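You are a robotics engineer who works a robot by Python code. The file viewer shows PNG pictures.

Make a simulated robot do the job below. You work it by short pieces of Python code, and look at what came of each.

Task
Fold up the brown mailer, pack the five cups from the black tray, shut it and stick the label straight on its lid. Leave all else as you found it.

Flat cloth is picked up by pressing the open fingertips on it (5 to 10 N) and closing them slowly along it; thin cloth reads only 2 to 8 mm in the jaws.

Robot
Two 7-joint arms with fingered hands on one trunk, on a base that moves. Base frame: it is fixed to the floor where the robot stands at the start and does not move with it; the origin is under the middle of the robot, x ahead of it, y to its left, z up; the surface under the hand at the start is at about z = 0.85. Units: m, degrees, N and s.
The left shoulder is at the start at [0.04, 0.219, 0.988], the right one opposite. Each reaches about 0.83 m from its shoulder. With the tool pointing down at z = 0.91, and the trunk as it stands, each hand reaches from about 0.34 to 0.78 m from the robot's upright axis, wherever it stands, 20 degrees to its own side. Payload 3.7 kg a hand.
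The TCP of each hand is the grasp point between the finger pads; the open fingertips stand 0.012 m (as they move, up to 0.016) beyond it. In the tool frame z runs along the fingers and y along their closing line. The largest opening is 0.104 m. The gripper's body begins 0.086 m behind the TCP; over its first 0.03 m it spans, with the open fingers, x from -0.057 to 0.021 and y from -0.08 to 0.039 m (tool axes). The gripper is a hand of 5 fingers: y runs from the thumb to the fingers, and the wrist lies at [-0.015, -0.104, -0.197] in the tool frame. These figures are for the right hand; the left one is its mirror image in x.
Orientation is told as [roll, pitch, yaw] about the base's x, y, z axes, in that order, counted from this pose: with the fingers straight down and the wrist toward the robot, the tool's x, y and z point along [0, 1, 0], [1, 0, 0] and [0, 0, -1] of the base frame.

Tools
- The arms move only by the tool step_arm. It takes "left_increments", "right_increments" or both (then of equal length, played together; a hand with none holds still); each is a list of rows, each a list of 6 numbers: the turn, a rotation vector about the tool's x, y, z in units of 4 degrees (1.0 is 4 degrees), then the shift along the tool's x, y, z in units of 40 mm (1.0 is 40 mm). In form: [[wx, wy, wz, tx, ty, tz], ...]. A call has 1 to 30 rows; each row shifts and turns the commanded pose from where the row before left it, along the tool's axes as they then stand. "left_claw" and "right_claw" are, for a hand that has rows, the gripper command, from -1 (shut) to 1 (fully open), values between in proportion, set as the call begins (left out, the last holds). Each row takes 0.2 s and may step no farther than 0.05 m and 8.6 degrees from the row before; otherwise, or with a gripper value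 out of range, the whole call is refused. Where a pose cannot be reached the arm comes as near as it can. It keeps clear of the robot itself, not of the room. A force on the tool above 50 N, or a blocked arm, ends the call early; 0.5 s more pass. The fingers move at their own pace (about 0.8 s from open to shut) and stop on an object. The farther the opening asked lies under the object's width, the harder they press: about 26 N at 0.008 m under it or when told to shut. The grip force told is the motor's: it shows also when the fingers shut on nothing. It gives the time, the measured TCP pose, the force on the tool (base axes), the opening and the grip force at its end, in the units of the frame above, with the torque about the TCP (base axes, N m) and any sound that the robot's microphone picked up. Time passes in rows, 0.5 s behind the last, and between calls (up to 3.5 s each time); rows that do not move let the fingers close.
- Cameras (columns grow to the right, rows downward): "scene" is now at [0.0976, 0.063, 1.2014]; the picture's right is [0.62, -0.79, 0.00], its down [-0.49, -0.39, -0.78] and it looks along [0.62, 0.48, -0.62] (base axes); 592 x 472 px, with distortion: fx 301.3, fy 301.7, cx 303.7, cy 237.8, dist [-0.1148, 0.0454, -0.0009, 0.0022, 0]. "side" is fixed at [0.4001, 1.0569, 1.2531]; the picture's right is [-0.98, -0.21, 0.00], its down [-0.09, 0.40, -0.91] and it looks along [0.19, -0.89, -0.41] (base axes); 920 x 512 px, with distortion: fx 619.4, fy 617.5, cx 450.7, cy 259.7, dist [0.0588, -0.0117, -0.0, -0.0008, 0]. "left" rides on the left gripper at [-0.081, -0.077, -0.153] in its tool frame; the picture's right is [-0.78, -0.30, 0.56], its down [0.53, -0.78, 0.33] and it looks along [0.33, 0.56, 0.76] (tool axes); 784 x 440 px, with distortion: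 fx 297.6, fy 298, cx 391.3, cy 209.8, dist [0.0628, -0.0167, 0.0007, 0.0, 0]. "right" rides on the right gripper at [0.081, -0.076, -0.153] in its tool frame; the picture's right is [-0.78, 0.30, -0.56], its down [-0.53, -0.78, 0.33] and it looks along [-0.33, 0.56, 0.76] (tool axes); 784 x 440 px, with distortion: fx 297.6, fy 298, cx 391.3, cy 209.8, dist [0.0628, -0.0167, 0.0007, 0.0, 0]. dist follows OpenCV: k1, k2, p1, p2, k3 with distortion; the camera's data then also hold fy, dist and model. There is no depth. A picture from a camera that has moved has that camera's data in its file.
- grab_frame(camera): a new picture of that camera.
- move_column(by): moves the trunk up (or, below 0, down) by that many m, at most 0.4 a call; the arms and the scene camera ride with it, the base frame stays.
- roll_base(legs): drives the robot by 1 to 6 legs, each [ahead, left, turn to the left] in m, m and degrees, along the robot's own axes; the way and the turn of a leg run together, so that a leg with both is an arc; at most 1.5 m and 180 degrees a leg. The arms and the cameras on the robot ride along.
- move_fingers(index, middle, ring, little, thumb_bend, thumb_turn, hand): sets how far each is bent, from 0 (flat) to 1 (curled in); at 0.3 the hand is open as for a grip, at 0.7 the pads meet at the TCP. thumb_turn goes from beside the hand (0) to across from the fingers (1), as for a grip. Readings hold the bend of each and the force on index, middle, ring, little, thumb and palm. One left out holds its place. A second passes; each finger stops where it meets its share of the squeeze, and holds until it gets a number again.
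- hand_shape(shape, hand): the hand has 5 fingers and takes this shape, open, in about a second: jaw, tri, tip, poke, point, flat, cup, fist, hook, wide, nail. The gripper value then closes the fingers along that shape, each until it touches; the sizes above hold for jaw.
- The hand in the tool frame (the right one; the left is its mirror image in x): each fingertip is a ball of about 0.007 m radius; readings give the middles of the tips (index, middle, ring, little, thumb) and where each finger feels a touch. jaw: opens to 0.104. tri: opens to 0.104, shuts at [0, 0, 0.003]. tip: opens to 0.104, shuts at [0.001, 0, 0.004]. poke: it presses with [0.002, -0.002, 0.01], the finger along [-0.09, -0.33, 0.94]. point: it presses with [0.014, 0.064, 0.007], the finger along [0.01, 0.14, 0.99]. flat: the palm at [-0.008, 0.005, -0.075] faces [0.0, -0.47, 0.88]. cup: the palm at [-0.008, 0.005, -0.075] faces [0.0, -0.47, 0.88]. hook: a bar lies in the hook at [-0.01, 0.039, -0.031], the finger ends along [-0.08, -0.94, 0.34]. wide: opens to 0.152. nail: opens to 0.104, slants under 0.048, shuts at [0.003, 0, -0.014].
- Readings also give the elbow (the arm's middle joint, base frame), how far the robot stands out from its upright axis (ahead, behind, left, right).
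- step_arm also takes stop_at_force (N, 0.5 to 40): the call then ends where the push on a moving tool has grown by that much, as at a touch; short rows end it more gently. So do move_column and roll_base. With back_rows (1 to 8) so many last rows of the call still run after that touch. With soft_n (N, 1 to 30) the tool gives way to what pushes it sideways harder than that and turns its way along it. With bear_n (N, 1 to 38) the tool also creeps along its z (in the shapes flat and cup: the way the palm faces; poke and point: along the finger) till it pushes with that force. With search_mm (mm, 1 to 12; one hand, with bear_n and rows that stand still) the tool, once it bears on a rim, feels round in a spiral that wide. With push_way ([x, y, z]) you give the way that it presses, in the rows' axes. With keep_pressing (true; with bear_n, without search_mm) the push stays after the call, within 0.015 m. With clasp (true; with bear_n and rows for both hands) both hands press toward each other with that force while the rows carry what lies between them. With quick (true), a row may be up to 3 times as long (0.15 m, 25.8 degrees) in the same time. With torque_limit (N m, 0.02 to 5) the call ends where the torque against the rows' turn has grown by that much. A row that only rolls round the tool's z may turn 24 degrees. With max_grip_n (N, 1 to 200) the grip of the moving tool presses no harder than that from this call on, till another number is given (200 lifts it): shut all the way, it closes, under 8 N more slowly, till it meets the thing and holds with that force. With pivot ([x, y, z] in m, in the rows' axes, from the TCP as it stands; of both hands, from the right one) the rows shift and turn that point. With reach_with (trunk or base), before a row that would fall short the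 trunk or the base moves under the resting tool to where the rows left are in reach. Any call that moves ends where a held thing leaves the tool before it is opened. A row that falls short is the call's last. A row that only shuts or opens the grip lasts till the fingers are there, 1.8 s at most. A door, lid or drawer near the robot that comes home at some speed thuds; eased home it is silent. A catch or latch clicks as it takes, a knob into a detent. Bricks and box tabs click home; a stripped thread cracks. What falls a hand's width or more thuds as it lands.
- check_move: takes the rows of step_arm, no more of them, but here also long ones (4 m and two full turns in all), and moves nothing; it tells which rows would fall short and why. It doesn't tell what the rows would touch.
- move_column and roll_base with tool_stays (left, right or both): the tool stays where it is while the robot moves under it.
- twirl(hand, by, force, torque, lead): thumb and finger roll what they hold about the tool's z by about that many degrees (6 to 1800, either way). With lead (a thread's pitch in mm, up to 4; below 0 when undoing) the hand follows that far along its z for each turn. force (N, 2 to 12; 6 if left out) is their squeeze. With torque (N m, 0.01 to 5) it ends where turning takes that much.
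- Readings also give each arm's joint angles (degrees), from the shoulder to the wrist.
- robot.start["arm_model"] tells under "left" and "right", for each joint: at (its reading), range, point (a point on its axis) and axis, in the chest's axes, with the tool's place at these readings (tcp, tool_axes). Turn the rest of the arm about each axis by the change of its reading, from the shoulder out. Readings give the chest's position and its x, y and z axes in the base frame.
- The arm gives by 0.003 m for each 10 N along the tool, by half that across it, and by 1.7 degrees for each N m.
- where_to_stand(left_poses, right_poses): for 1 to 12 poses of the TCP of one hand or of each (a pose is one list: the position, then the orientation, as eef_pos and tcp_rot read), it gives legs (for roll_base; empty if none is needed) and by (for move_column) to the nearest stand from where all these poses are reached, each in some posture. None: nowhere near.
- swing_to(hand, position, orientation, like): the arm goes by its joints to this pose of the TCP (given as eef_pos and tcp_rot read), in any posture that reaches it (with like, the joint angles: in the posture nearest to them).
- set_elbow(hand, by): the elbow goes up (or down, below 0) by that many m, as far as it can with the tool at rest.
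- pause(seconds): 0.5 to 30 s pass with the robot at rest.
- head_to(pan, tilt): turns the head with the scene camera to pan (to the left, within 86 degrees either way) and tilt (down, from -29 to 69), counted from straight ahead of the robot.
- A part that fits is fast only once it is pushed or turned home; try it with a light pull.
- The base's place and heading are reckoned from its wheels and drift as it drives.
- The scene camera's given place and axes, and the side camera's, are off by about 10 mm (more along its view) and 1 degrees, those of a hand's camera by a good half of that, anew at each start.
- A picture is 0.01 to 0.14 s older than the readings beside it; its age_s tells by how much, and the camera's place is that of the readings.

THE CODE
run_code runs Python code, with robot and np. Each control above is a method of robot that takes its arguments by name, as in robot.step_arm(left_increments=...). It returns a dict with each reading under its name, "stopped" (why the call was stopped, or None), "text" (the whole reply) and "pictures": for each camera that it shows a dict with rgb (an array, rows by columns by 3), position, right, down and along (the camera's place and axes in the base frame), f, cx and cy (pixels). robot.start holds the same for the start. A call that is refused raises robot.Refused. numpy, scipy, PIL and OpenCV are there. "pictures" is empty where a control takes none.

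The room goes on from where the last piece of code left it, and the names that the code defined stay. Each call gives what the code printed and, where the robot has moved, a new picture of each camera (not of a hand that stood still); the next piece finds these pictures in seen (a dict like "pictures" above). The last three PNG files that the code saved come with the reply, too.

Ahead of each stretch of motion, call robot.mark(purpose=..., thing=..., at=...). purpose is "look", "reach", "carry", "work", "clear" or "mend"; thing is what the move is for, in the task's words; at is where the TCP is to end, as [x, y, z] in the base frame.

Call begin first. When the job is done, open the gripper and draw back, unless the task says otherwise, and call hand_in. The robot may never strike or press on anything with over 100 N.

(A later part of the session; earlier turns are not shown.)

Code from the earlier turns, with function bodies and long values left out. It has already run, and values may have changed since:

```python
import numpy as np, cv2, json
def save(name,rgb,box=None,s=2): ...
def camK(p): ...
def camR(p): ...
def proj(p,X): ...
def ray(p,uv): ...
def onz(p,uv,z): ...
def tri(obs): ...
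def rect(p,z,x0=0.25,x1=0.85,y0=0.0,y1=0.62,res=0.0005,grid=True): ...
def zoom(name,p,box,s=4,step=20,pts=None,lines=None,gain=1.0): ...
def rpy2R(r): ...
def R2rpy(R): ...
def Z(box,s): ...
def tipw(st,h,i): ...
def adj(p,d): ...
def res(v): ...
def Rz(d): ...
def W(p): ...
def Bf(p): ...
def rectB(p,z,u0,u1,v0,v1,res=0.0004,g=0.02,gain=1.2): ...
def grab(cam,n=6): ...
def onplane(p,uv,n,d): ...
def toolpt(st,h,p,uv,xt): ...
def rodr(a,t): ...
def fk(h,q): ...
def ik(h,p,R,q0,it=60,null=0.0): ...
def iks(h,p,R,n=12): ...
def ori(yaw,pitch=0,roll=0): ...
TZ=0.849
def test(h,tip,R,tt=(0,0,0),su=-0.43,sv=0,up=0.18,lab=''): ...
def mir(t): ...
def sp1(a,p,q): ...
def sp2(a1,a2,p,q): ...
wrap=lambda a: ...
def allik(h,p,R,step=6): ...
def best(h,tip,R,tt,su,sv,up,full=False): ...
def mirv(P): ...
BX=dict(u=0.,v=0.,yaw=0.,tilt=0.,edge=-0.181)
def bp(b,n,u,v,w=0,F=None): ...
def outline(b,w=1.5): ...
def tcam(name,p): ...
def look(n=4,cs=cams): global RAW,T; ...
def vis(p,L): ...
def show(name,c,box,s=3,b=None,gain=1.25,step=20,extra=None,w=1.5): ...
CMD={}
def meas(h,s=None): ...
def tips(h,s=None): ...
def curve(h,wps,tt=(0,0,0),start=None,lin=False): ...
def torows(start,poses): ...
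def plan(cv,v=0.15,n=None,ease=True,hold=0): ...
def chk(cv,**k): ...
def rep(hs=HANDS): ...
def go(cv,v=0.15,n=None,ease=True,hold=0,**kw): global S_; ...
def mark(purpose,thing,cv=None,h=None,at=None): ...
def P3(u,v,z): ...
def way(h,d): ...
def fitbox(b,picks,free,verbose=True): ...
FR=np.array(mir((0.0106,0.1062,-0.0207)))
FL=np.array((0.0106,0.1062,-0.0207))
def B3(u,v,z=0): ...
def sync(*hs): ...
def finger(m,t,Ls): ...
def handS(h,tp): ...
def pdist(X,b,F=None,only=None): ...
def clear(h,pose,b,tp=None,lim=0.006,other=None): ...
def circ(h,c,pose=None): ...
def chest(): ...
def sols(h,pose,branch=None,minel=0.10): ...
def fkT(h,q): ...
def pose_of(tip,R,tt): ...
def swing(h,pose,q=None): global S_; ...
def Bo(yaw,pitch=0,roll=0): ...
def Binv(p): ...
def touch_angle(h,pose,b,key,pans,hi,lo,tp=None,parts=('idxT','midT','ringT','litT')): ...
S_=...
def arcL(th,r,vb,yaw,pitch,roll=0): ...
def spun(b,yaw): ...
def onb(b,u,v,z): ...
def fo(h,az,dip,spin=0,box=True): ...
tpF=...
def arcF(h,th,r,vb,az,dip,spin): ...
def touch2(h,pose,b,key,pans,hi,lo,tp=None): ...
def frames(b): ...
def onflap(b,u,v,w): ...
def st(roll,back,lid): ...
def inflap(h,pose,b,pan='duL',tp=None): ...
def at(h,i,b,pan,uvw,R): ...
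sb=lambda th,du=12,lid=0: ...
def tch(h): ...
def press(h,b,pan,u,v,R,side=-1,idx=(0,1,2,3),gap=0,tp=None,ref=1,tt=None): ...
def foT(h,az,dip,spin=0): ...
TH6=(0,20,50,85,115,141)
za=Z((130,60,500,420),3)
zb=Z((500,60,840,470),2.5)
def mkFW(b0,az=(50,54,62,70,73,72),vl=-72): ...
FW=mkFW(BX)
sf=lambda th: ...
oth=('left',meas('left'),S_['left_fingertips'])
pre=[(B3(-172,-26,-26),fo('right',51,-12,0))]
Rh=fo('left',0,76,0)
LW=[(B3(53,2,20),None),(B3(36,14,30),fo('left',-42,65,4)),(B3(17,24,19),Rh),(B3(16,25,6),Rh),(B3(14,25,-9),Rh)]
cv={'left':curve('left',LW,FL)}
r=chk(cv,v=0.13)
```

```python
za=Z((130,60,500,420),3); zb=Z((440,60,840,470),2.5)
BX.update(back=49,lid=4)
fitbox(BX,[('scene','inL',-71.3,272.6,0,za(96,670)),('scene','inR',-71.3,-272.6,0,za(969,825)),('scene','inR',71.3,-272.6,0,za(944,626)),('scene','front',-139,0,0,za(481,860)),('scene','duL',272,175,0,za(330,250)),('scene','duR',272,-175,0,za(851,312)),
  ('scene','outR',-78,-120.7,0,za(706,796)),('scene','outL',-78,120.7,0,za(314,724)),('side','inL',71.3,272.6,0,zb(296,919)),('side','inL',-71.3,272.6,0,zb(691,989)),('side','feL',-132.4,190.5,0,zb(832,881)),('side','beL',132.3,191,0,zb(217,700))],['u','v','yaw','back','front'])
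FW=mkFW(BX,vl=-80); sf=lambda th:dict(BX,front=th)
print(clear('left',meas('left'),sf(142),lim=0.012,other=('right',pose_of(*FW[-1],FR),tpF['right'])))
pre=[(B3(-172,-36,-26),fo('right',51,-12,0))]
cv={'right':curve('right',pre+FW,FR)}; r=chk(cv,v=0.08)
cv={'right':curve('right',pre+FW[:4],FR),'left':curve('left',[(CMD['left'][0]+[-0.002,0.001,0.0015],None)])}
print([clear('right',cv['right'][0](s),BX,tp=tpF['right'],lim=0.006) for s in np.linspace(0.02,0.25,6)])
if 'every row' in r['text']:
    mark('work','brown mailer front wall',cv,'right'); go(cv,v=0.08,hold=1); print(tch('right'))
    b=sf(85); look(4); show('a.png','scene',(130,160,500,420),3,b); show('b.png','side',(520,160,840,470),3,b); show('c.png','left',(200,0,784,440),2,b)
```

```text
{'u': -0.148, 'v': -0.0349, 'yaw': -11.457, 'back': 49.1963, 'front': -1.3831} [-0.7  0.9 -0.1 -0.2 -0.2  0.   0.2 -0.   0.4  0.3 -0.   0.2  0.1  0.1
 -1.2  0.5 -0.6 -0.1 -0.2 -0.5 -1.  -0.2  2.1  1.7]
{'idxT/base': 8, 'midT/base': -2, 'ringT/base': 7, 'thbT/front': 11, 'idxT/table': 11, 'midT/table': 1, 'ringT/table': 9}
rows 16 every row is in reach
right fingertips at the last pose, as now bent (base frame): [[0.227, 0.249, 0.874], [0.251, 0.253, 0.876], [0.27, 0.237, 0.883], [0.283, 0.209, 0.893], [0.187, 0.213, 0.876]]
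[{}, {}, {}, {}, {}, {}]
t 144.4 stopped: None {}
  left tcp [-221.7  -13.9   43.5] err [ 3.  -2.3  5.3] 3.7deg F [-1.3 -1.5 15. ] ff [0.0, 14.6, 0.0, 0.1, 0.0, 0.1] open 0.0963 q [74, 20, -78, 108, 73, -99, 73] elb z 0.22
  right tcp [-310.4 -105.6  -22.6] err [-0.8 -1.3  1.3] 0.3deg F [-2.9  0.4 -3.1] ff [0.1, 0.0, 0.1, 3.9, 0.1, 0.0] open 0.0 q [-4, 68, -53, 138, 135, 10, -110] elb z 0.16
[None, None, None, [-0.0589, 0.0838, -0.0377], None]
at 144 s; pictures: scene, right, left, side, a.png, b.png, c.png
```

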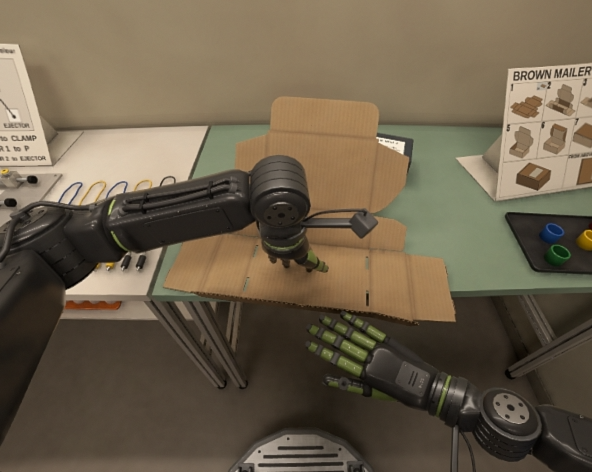

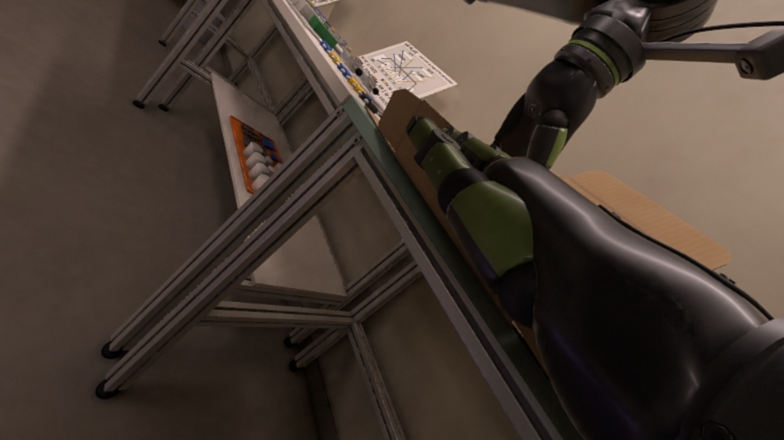

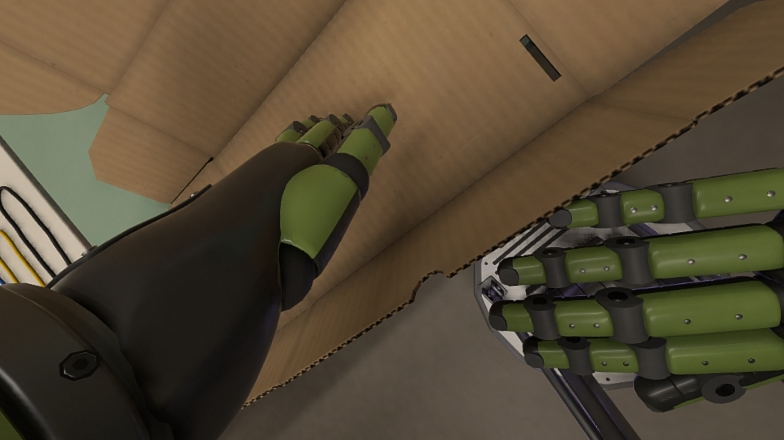

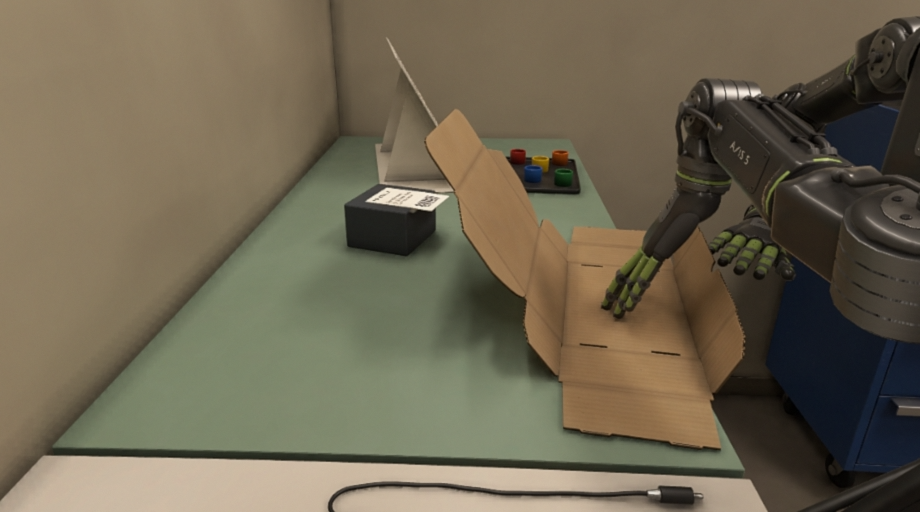

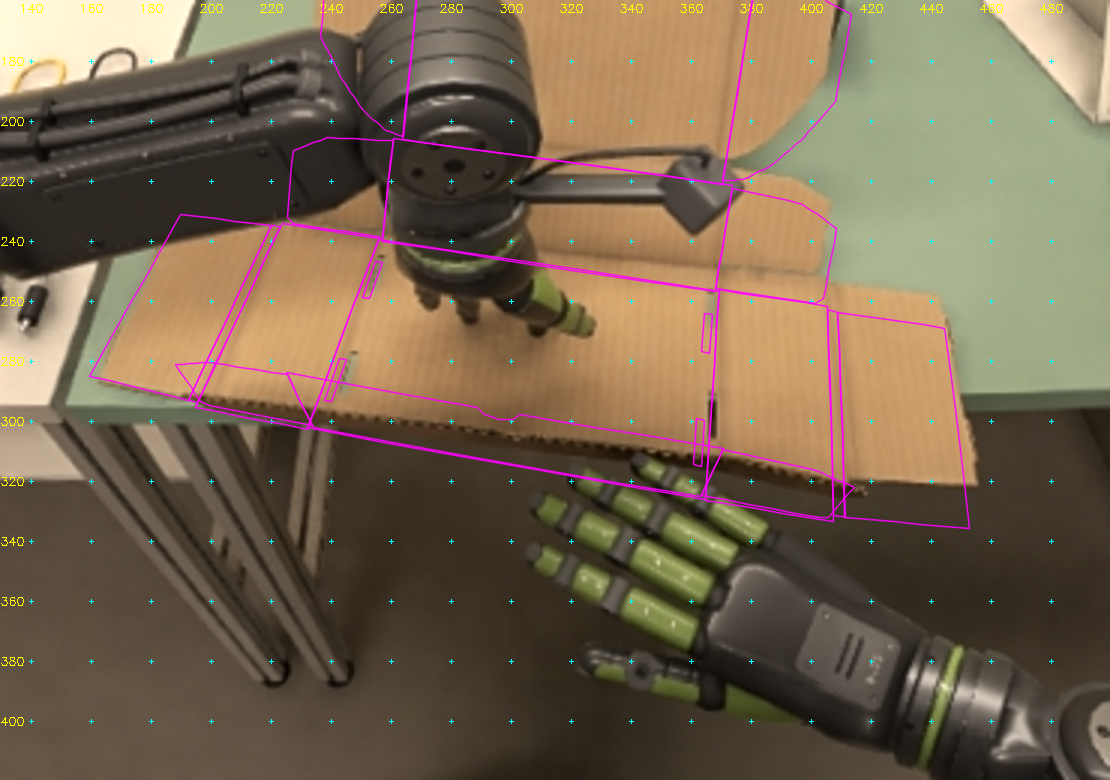

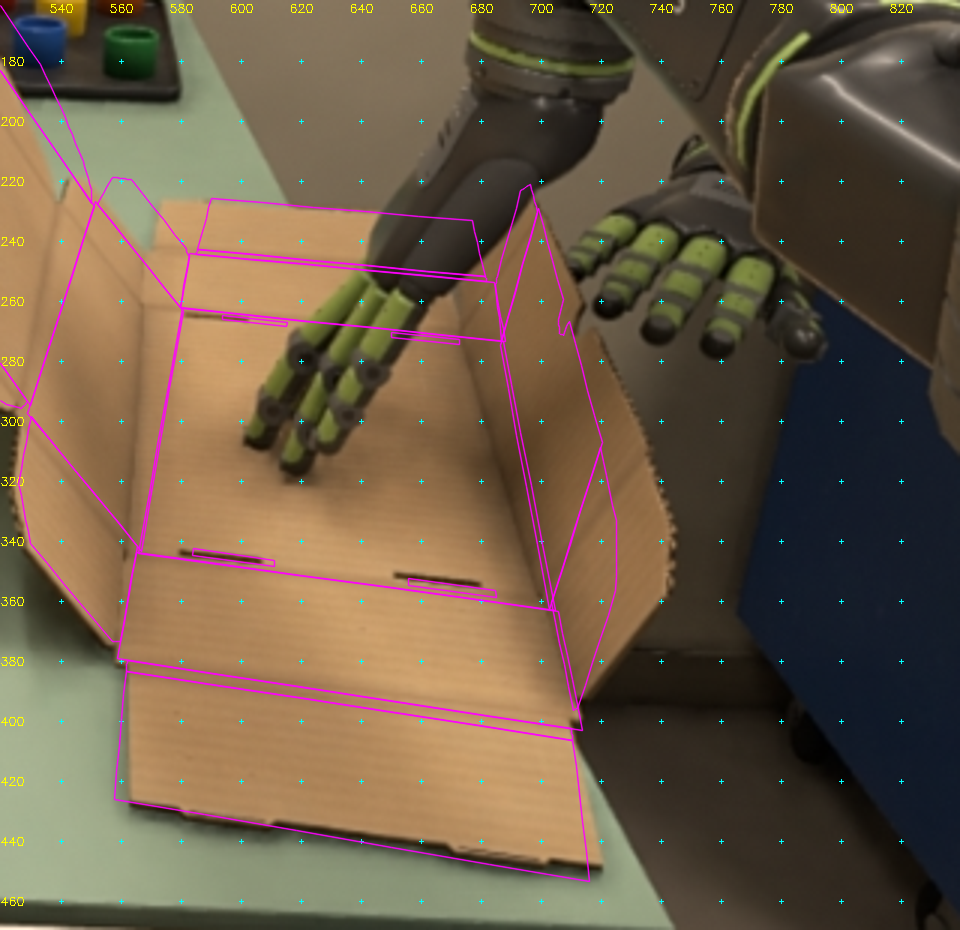

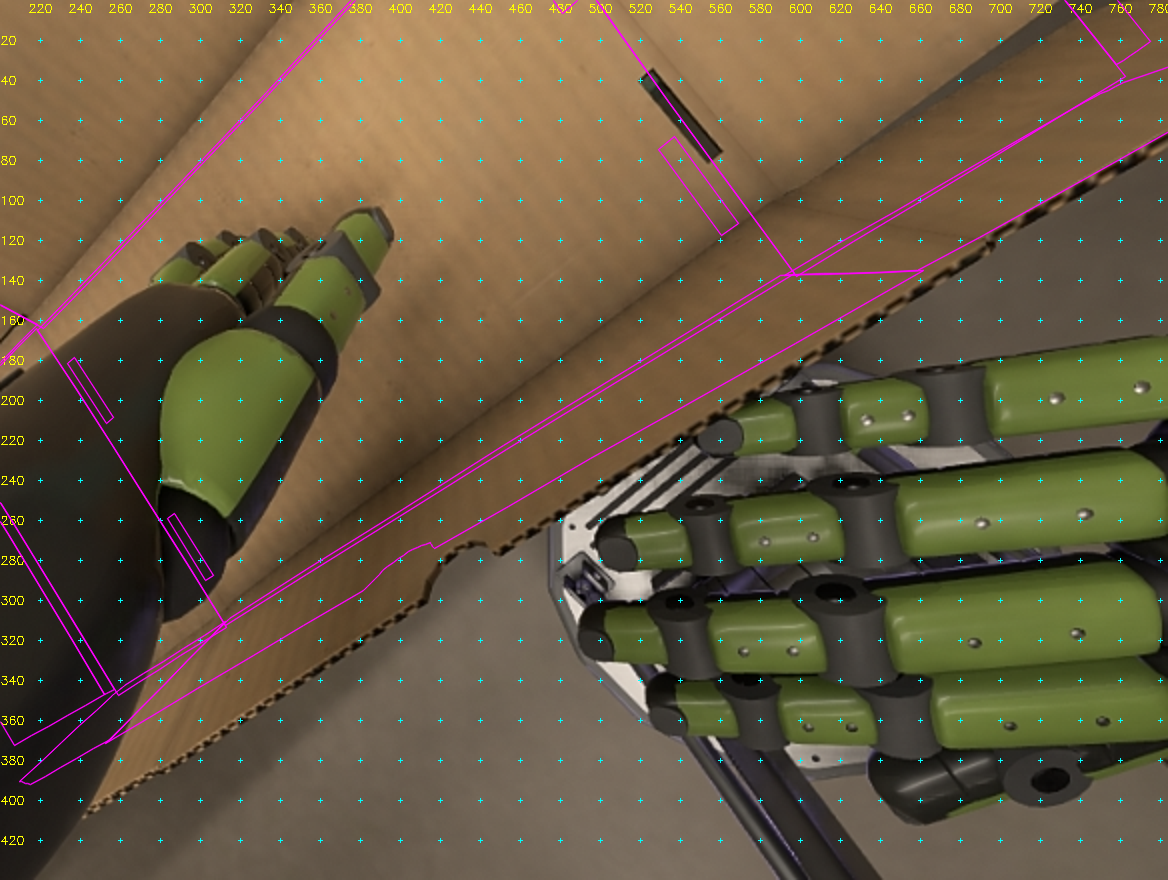

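```python
za=Z((130,160,500,420),3); zb=Z((520,160,840,470),3); zc=Z((200,0,784,440),2)
b7=dict(BX,front=70,tilt=-3,edge=-0.06,yaw=-8)
fitbox(b7,[('scene','inL',-71.3,272.6,0,za(98,382)),('scene','inR',-71.3,-272.6,0,za(976,486)),('scene','inR',71.3,-272.6,0,za(939,296)),('scene','beR',132.3,-191,0,za(828,200)),('scene','feR',-132.4,-190.5,0,za(868,492)),
  ('side','inL',71.3,272.6,0,zb(130,804)),('side','inL',-71.3,272.6,0,zb(602,866)),('side','feL',-132.4,190.5,0,zb(671,588)),('side','inR',71.3,-272.6,0,zb(161,201)),('left','front',-139,0,0,zc(462,547)),('left','base',-57,-114.6,0,zc(717,157)),('left','base',-25,-114.6,0,zc(648,74))],['u','v','yaw','front','tilt'])
print(inflap('left',meas('left'),b7,'base',S_['left_fingertips']),S_['left_fingertips'],S_['left_bend'],tch('left'))
print(inflap('right',meas('right'),b7,'front',S_['right_fingertips']))
show('a.png','scene',(130,160,500,420),3,b7); show('b.png','side',(520,160,840,470),3,b7)
```

```text
{'u': -0.1369, 'v': -0.0421, 'yaw': -7.8122, 'front': 67.3415, 'tilt': 0.0983} [ 0.8  1.4  0.4 -0.4 -0.2 -0.6  0.8  0.4  0.8 -3.2 -0.  -0.1 -0.1  0.3
 -1.6  1.  -0.6 -1.7  0.1  1.   0.3  0.1 -0.3  0.3]
[[6, -2, 12], [24, 18, 8], [10, 43, 10], [1, 65, 33], [-17, -29, 52]] [[-0.0119, 0.0959, -0.0248], [0.009, 0.1124, -0.0302], [0.0328, 0.0983, -0.0241], [0.0542, 0.0774, -0.0375], [-0.0411, 0.0569, -0.0474]] [0.01, 0.0, 0.0, 0.0, 0.32, 0.0] [None, [0.0096, 0.1184, -0.0277], None, None, None]
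[[-157, -21, -57], [-152, -20, -32], [-146, -36, -15], [-144, -67, -6], [-164, -51, -100]]
at 144 s; pictures: a.png, b.png
```

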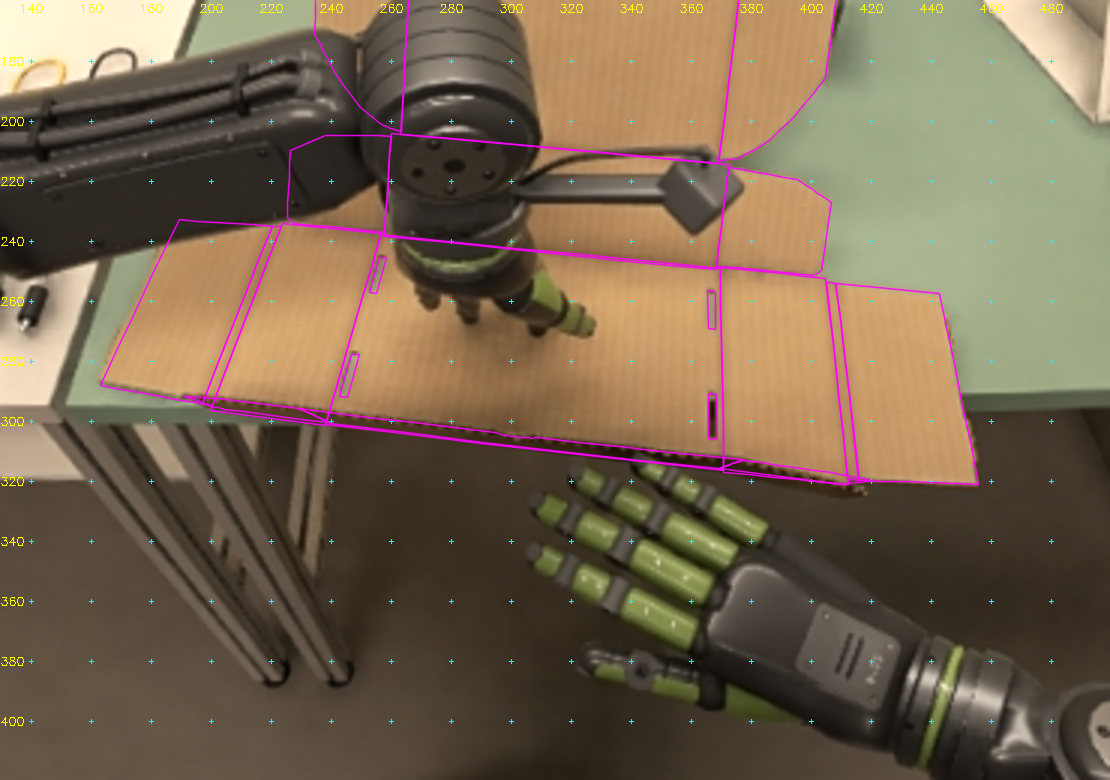

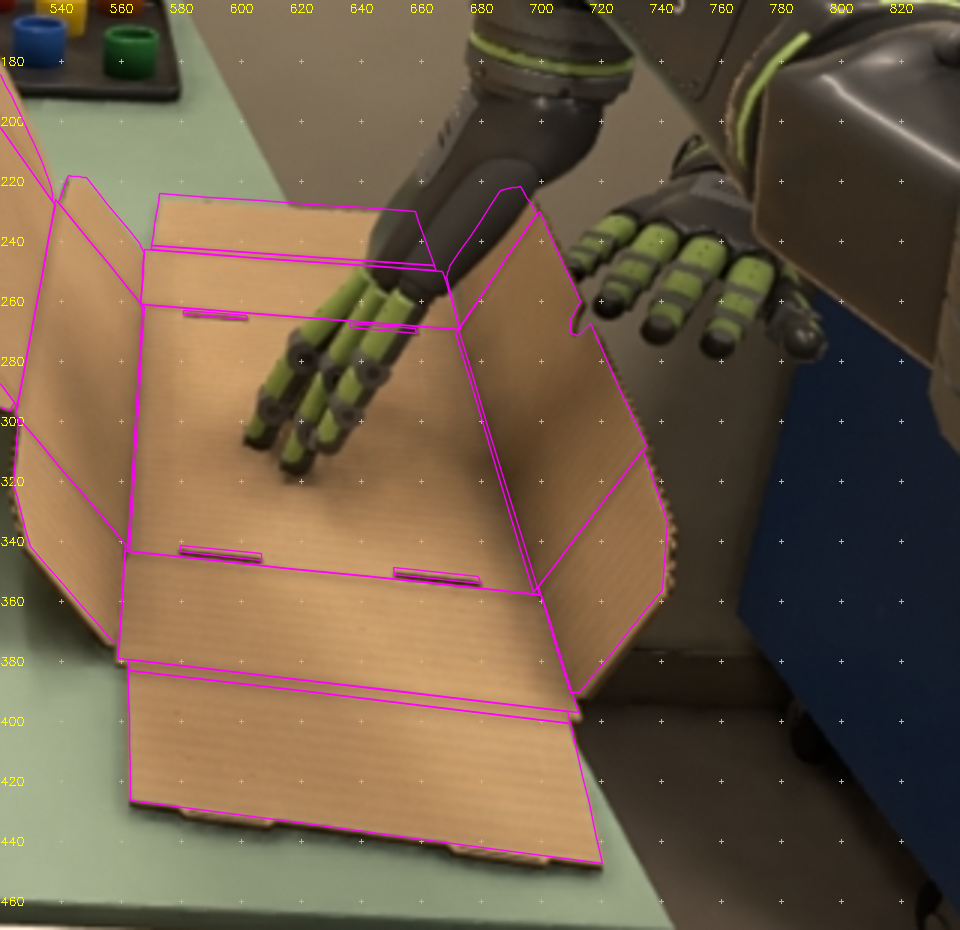

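```python
BX.update(b7); BX.update(tilt=0,edge=-0.18)
def timed(c,a=0,b=1):
    "play curve c only between the shares a and b of the move"
    f,L=c; return (lambda t:f((lambda x:x*x*(3-2*x))(min(max((t-a)/(b-a),0),1)))),L/(b-a)
sf=lambda th:dict(BX,front=th); f=lambda az,dip,sp:fo('right',az,dip,sp)
FW2=[press('right',sf(88),'front',-138,-74,f(68,5,-8),ref=3),press('right',sf(114),'front',-135,-78,f(71,13,-12),ref=3),press('right',sf(135),'front',-136,-80,f(71,20,-13),ref=3)]
dl=Rz(BX['yaw'])@np.array([0.013,0,0.001])
cv={'right':curve('right',FW2,FR),'left':timed(curve('left',[(CMD['left'][0]+dl,None)]),0,0.5)}; r=chk(cv,v=0.06)
pl=meas('left'); print(clear('left',(pl[0]+dl,pl[1]),sf(142),lim=0.012))
if 'every row' in r['text']:
    mark('work','brown mailer front wall',cv,'right'); go(cv,v=0.06,hold=1); print(tch('right'),S_['left_fingertips'][1])
    b=sf(135); look(4); show('a.png','scene',(130,160,500,420),3,b); show('b.png','side',(520,160,840,470),3,b); show('c.png','left',(200,0,784,440),2,b)
```

```text
rows 7 every row is in reach
left fingertips at the last pose, as now bent (base frame): [[0.347, 0.281, 0.852], [0.364, 0.301, 0.846], [0.35, 0.326, 0.85], [0.342, 0.348, 0.873], [0.327, 0.253, 0.892]]
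right fingertips at the last pose, as now bent (base frame): [[0.236, 0.238, 0.879], [0.261, 0.243, 0.883], [0.279, 0.23, 0.889], [0.293, 0.201, 0.899], [0.198, 0.202, 0.881]]
{'idxT/base': 4, 'midT/base': 0, 'ringT/base': 2, 'thbT/front': 7, 'idxT/table': 7, 'midT/table': 2, 'ringT/table': 5}
t 146.6 stopped: None {}
  left tcp [-208.1  -18.1   48.2] err [ 3.7 -4.7  9. ] 4.7deg F [-3.1 -1.9 22.2] ff [0.0, 22.4, 0.0, 0.0, 0.0, 0.1] open 0.0963 q [75, 19, -78, 106, 72, -99, 71] elb z 0.22
  right tcp [-250.4 -153.9  -18.1] err [-1.8 -0.1  3.5] 1.1deg F [-2.1  2.3  3.2] ff [0.0, 0.0, 0.0, 3.6, 0.0, 0.0] open 0.0 q [88, 71, -132, 135, 165, 13, -116] elb z 0.28
[None, None, None, [-0.0595, 0.0745, -0.0327], None] [0.0114, 0.1051, -0.0173]
at 147 s; pictures: scene, right, left, side, a.png, b.png, c.png
```

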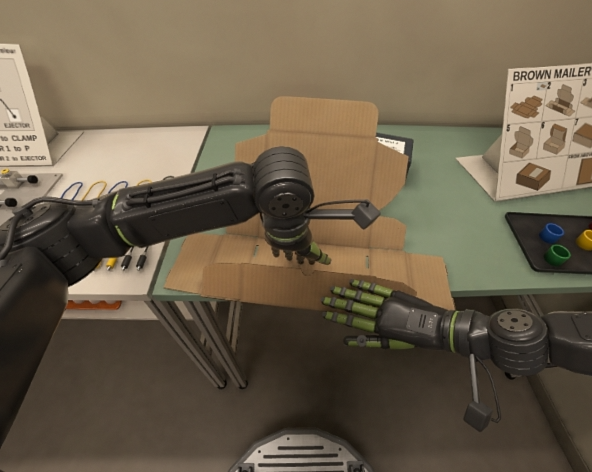

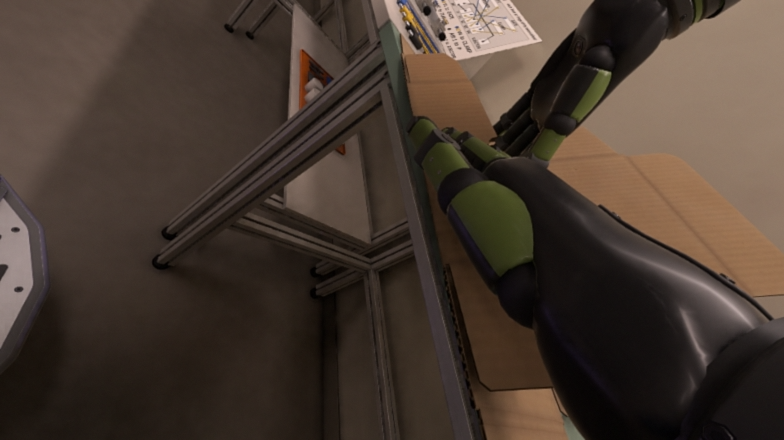

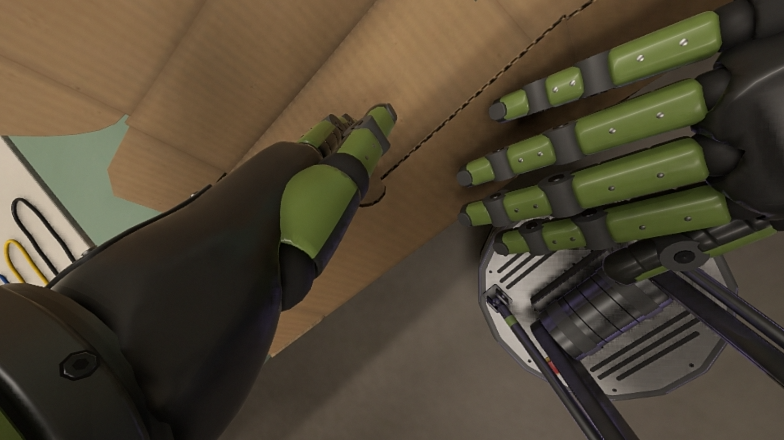

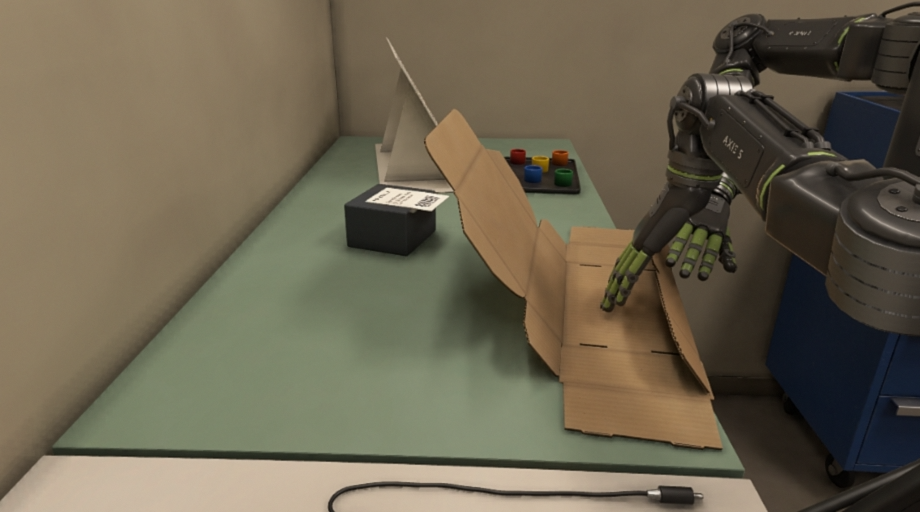

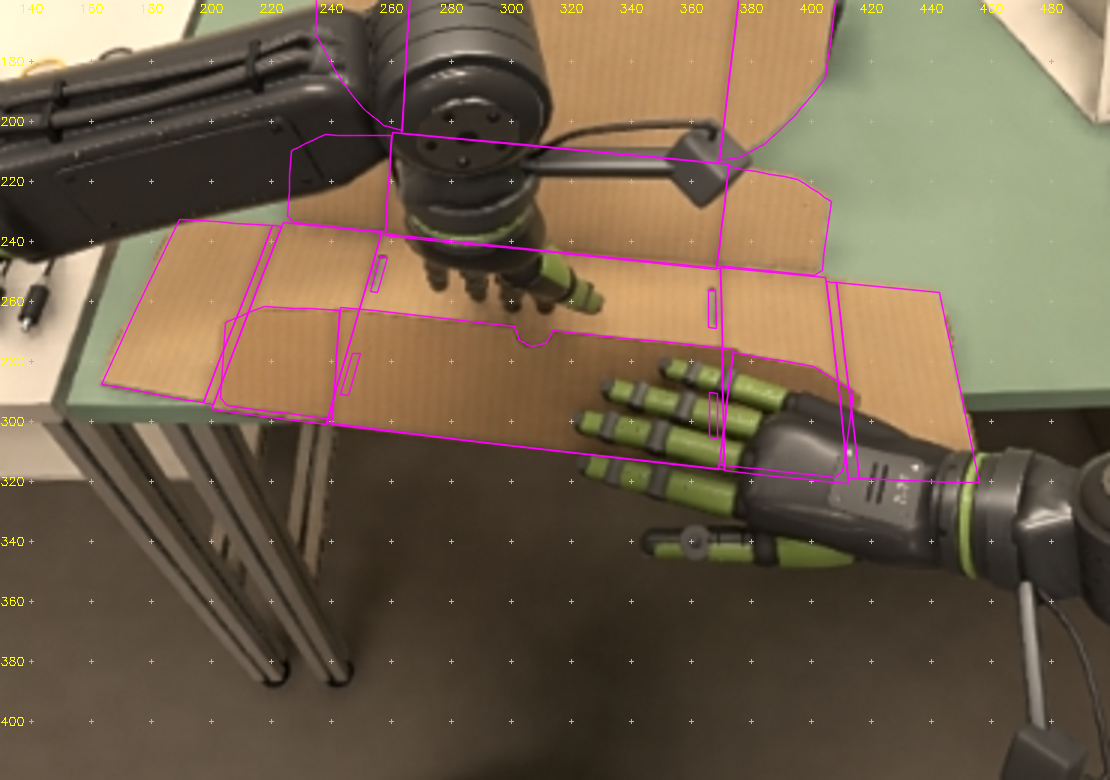

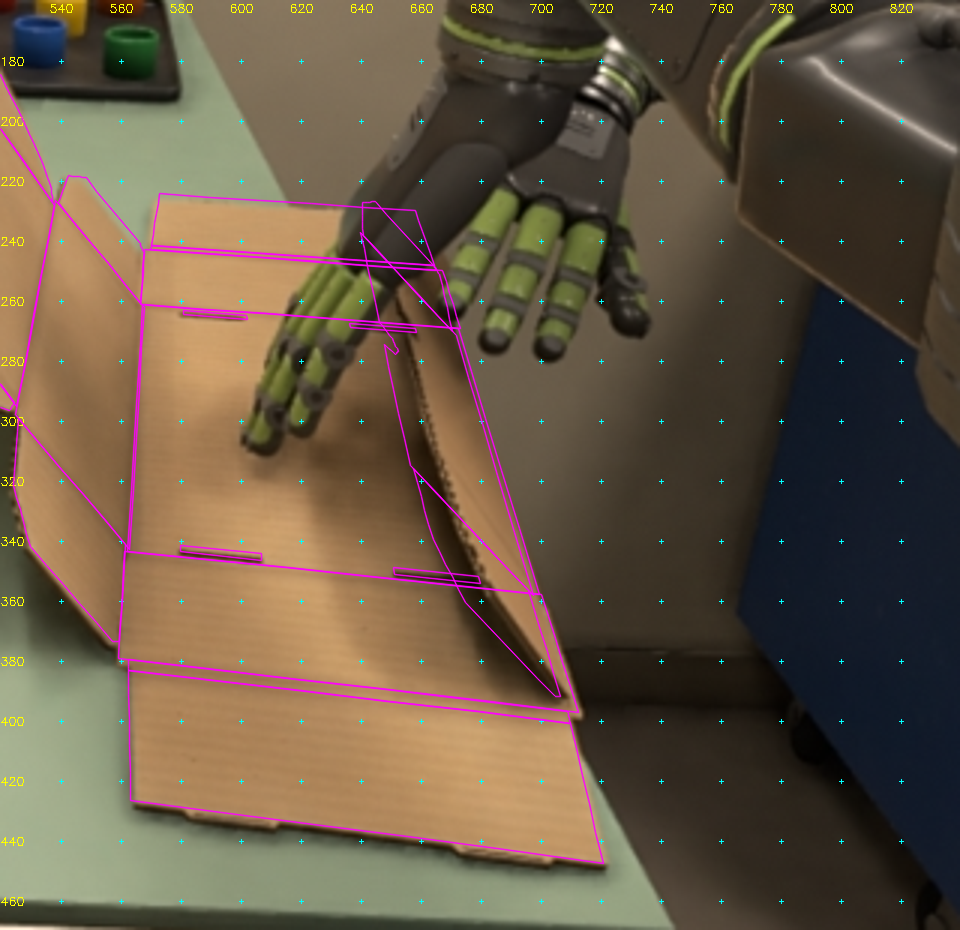

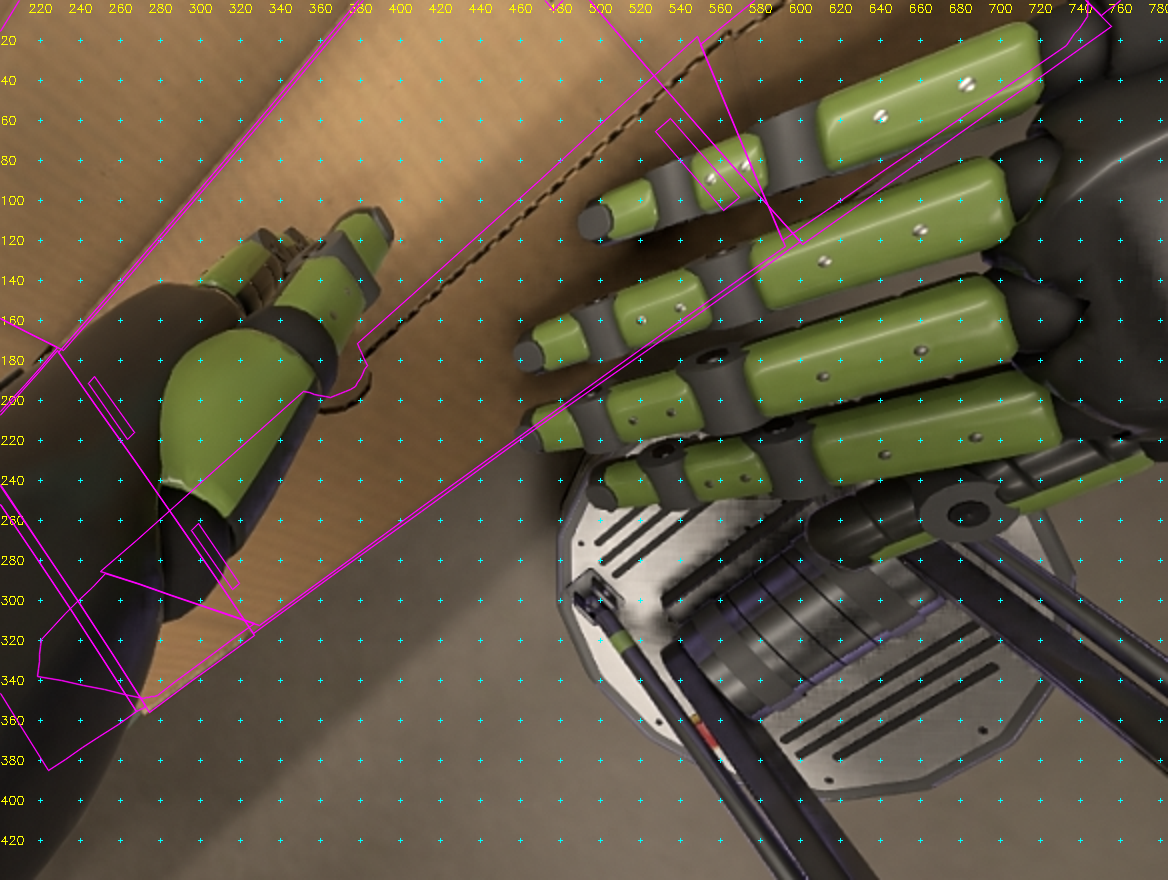

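```python
FW3=[press('right',sf(143),'front',-136,-80,f(71,28,-6),ref=3),press('right',sf(156),'front',-136,-80,f(71,33,0),ref=3,idx=(3,))]
cv={'right':curve('right',FW3,FR)}; r=chk(cv,v=0.06)
print(inflap('right',pose_of(*FW3[-1],FR),sf(145),'front'))
if 'every row' in r['text']:
    mark('work','brown mailer front wall',cv,'right'); go(cv,v=0.06,hold=1); print(tch('right'))
    b=sf(143); look(4); show('b.png','side',(520,160,840,470),3,b); show('c.png','left',(200,0,784,440),2,b)
```

```text
rows 6 right hand would fall short: row 3, 4 (row 3: joint 3, 5 at its end (1 is at the shoulder); short by 0.004 m and 4.0 degrees; another posture of the arm reaches the last pose; with reach_with the robot looks for a place from which the rows are in reach)
right fingertips at the last pose, as now bent (base frame): [[0.251, 0.242, 0.872], [0.277, 0.245, 0.868], [0.295, 0.23, 0.873], [0.309, 0.2, 0.879], [0.212, 0.211, 0.889]]
[[-84, -36, -20], [-104, -34, -4], [-120, -51, 4], [-137, -80, 2], [-62, -66, -58]]
at 147 s; pictures: scene, side
```

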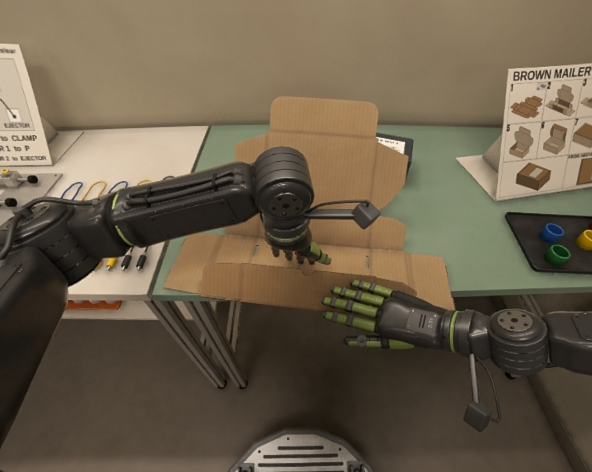

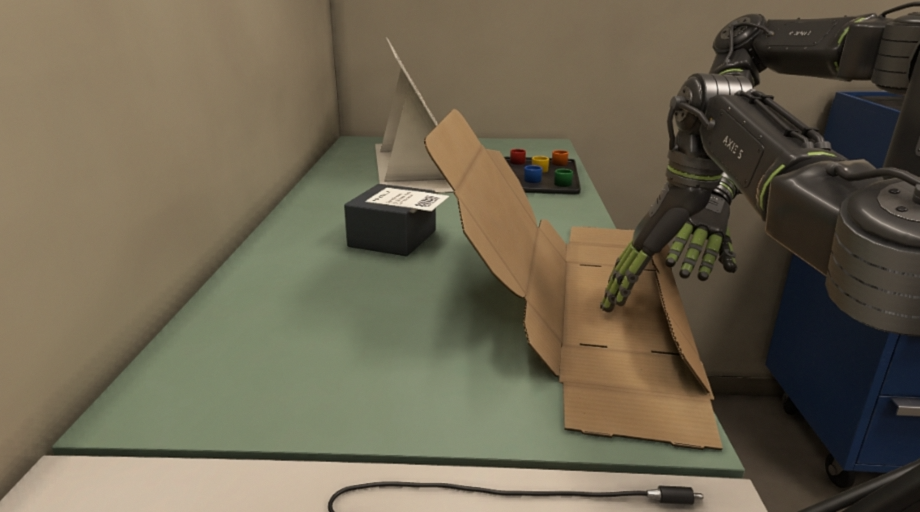

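```python
for o1,o2 in [((80,20,-8),(86,24,-4)),((78,20,-10),(82,20,-8)),((82,22,-6),(90,28,0)),((71,20,-10),(71,20,-8))]:
    FW3=[press('right',sf(143),'front',-136,-80,f(*o1),ref=3),press('right',sf(155),'front',-136,-80,f(*o2),ref=3,idx=(3,))]
    cv={'right':curve('right',FW3,FR)}; print(o1,o2); r=chk(cv,v=0.06)
    pose=pose_of(*FW3[-1],FR); print(inflap('right',pose,sf(145),'front'),clear('right',pose,sf(155),tp=tpF['right'],lim=0.006))
```

```text
(80, 20, -8) (86, 24, -4)
rows 6 every row is in reach
right fingertips at the last pose, as now bent (base frame): [[0.242, 0.225, 0.872], [0.265, 0.236, 0.872], [0.286, 0.227, 0.877], [0.308, 0.201, 0.88], [0.212, 0.182, 0.881]]
[[-76, -53, -26], [-96, -43, -14], [-115, -54, -3], [-137, -80, 1], [-57, -95, -52]] {'ringT/front': 0, 'litT/front': 0}
(78, 20, -10) (82, 20, -8)
rows 4 every row is in reach
right fingertips at the last pose, as now bent (base frame): [[0.244, 0.229, 0.869], [0.267, 0.238, 0.871], [0.288, 0.228, 0.877], [0.309, 0.201, 0.881], [0.212, 0.187, 0.873]]
[[-76, -49, -22], [-98, -41, -12], [-117, -53, -2], [-137, -80, 1], [-52, -91, -46]] {'ringT/front': 0, 'litT/front': 0}
(82, 22, -6) (90, 28, 0)
rows 7 every row is in reach
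right fingertips at the last pose, as now bent (base frame): [[0.24, 0.222, 0.875], [0.263, 0.233, 0.872], [0.285, 0.225, 0.877], [0.308, 0.2, 0.88], [0.213, 0.179, 0.888]]
[[-76, -56, -29], [-95, -46, -15], [-114, -56, -4], [-137, -80, 1], [-62, -99, -57]] {'ringT/front': 1, 'litT/front': 0}
(71, 20, -10) (71, 20, -8)
rows 2 every row is in reach
right fingertips at the last pose, as now bent (base frame): [[0.25, 0.24, 0.869], [0.275, 0.245, 0.871], [0.294, 0.231, 0.877], [0.309, 0.2, 0.881], [0.211, 0.205, 0.873]]
[[-82, -37, -18], [-104, -34, -7], [-121, -50, 1], [-137, -80, 1], [-52, -72, -46]] {'midT/front': 3, 'ringT/front': -2, 'litT/front': 0}
at 147 s; pictures: scene, side
```

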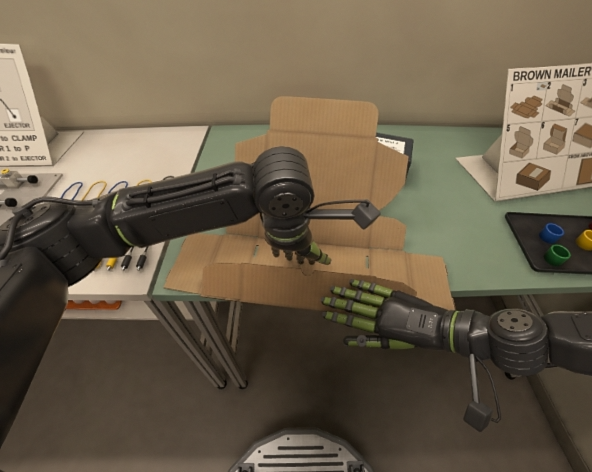

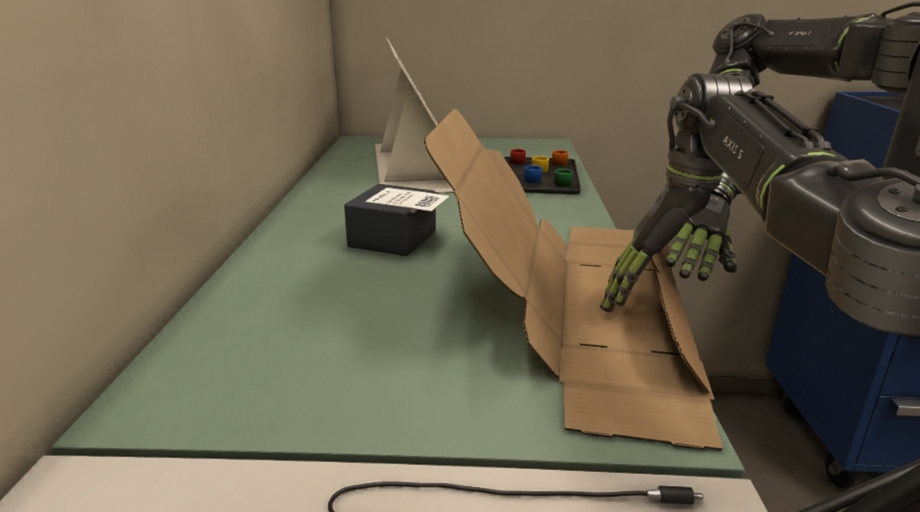

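```python
FW3=[press('right',sf(143),'front',-136,-80,f(80,20,-8),ref=3),press('right',sf(155),'front',-136,-80,f(86,24,-4),ref=3,idx=(3,))]
cv={'right':curve('right',FW3,FR)}
mark('work','brown mailer front wall',cv,'right'); go(cv,v=0.06,hold=1); print(tch('right'))
b=sf(143); look(4); show('b.png','side',(520,160,840,470),3,b); show('c.png','left',(200,0,784,440),2,b)
```

```text
t 148.8 stopped: None {}
  left tcp [-210.   -17.7   48.4] err [ 1.8 -4.3  9.2] 4.4deg F [-5.  -0.5 20.9] ff [0.1, 21.8, 0.0, 0.1, 0.0, 0.1] open 0.0963 q [74, 19, -78, 106, 72, -99, 71] elb z 0.22
  right tcp [-238.9 -169.9  -20. ] err [-3.  -0.8  6.1] 2.2deg F [-5.9 -2.2  7.8] ff [0.1, 0.1, 0.0, 9.3, 0.0, 0.0] open 0.0 q [102, 65, -141, 123, 158, -11, -102] elb z 0.32
[None, None, None, [-0.0562, 0.0763, -0.0343], None]
at 149 s; pictures: scene, right, side, b.png, c.png
```

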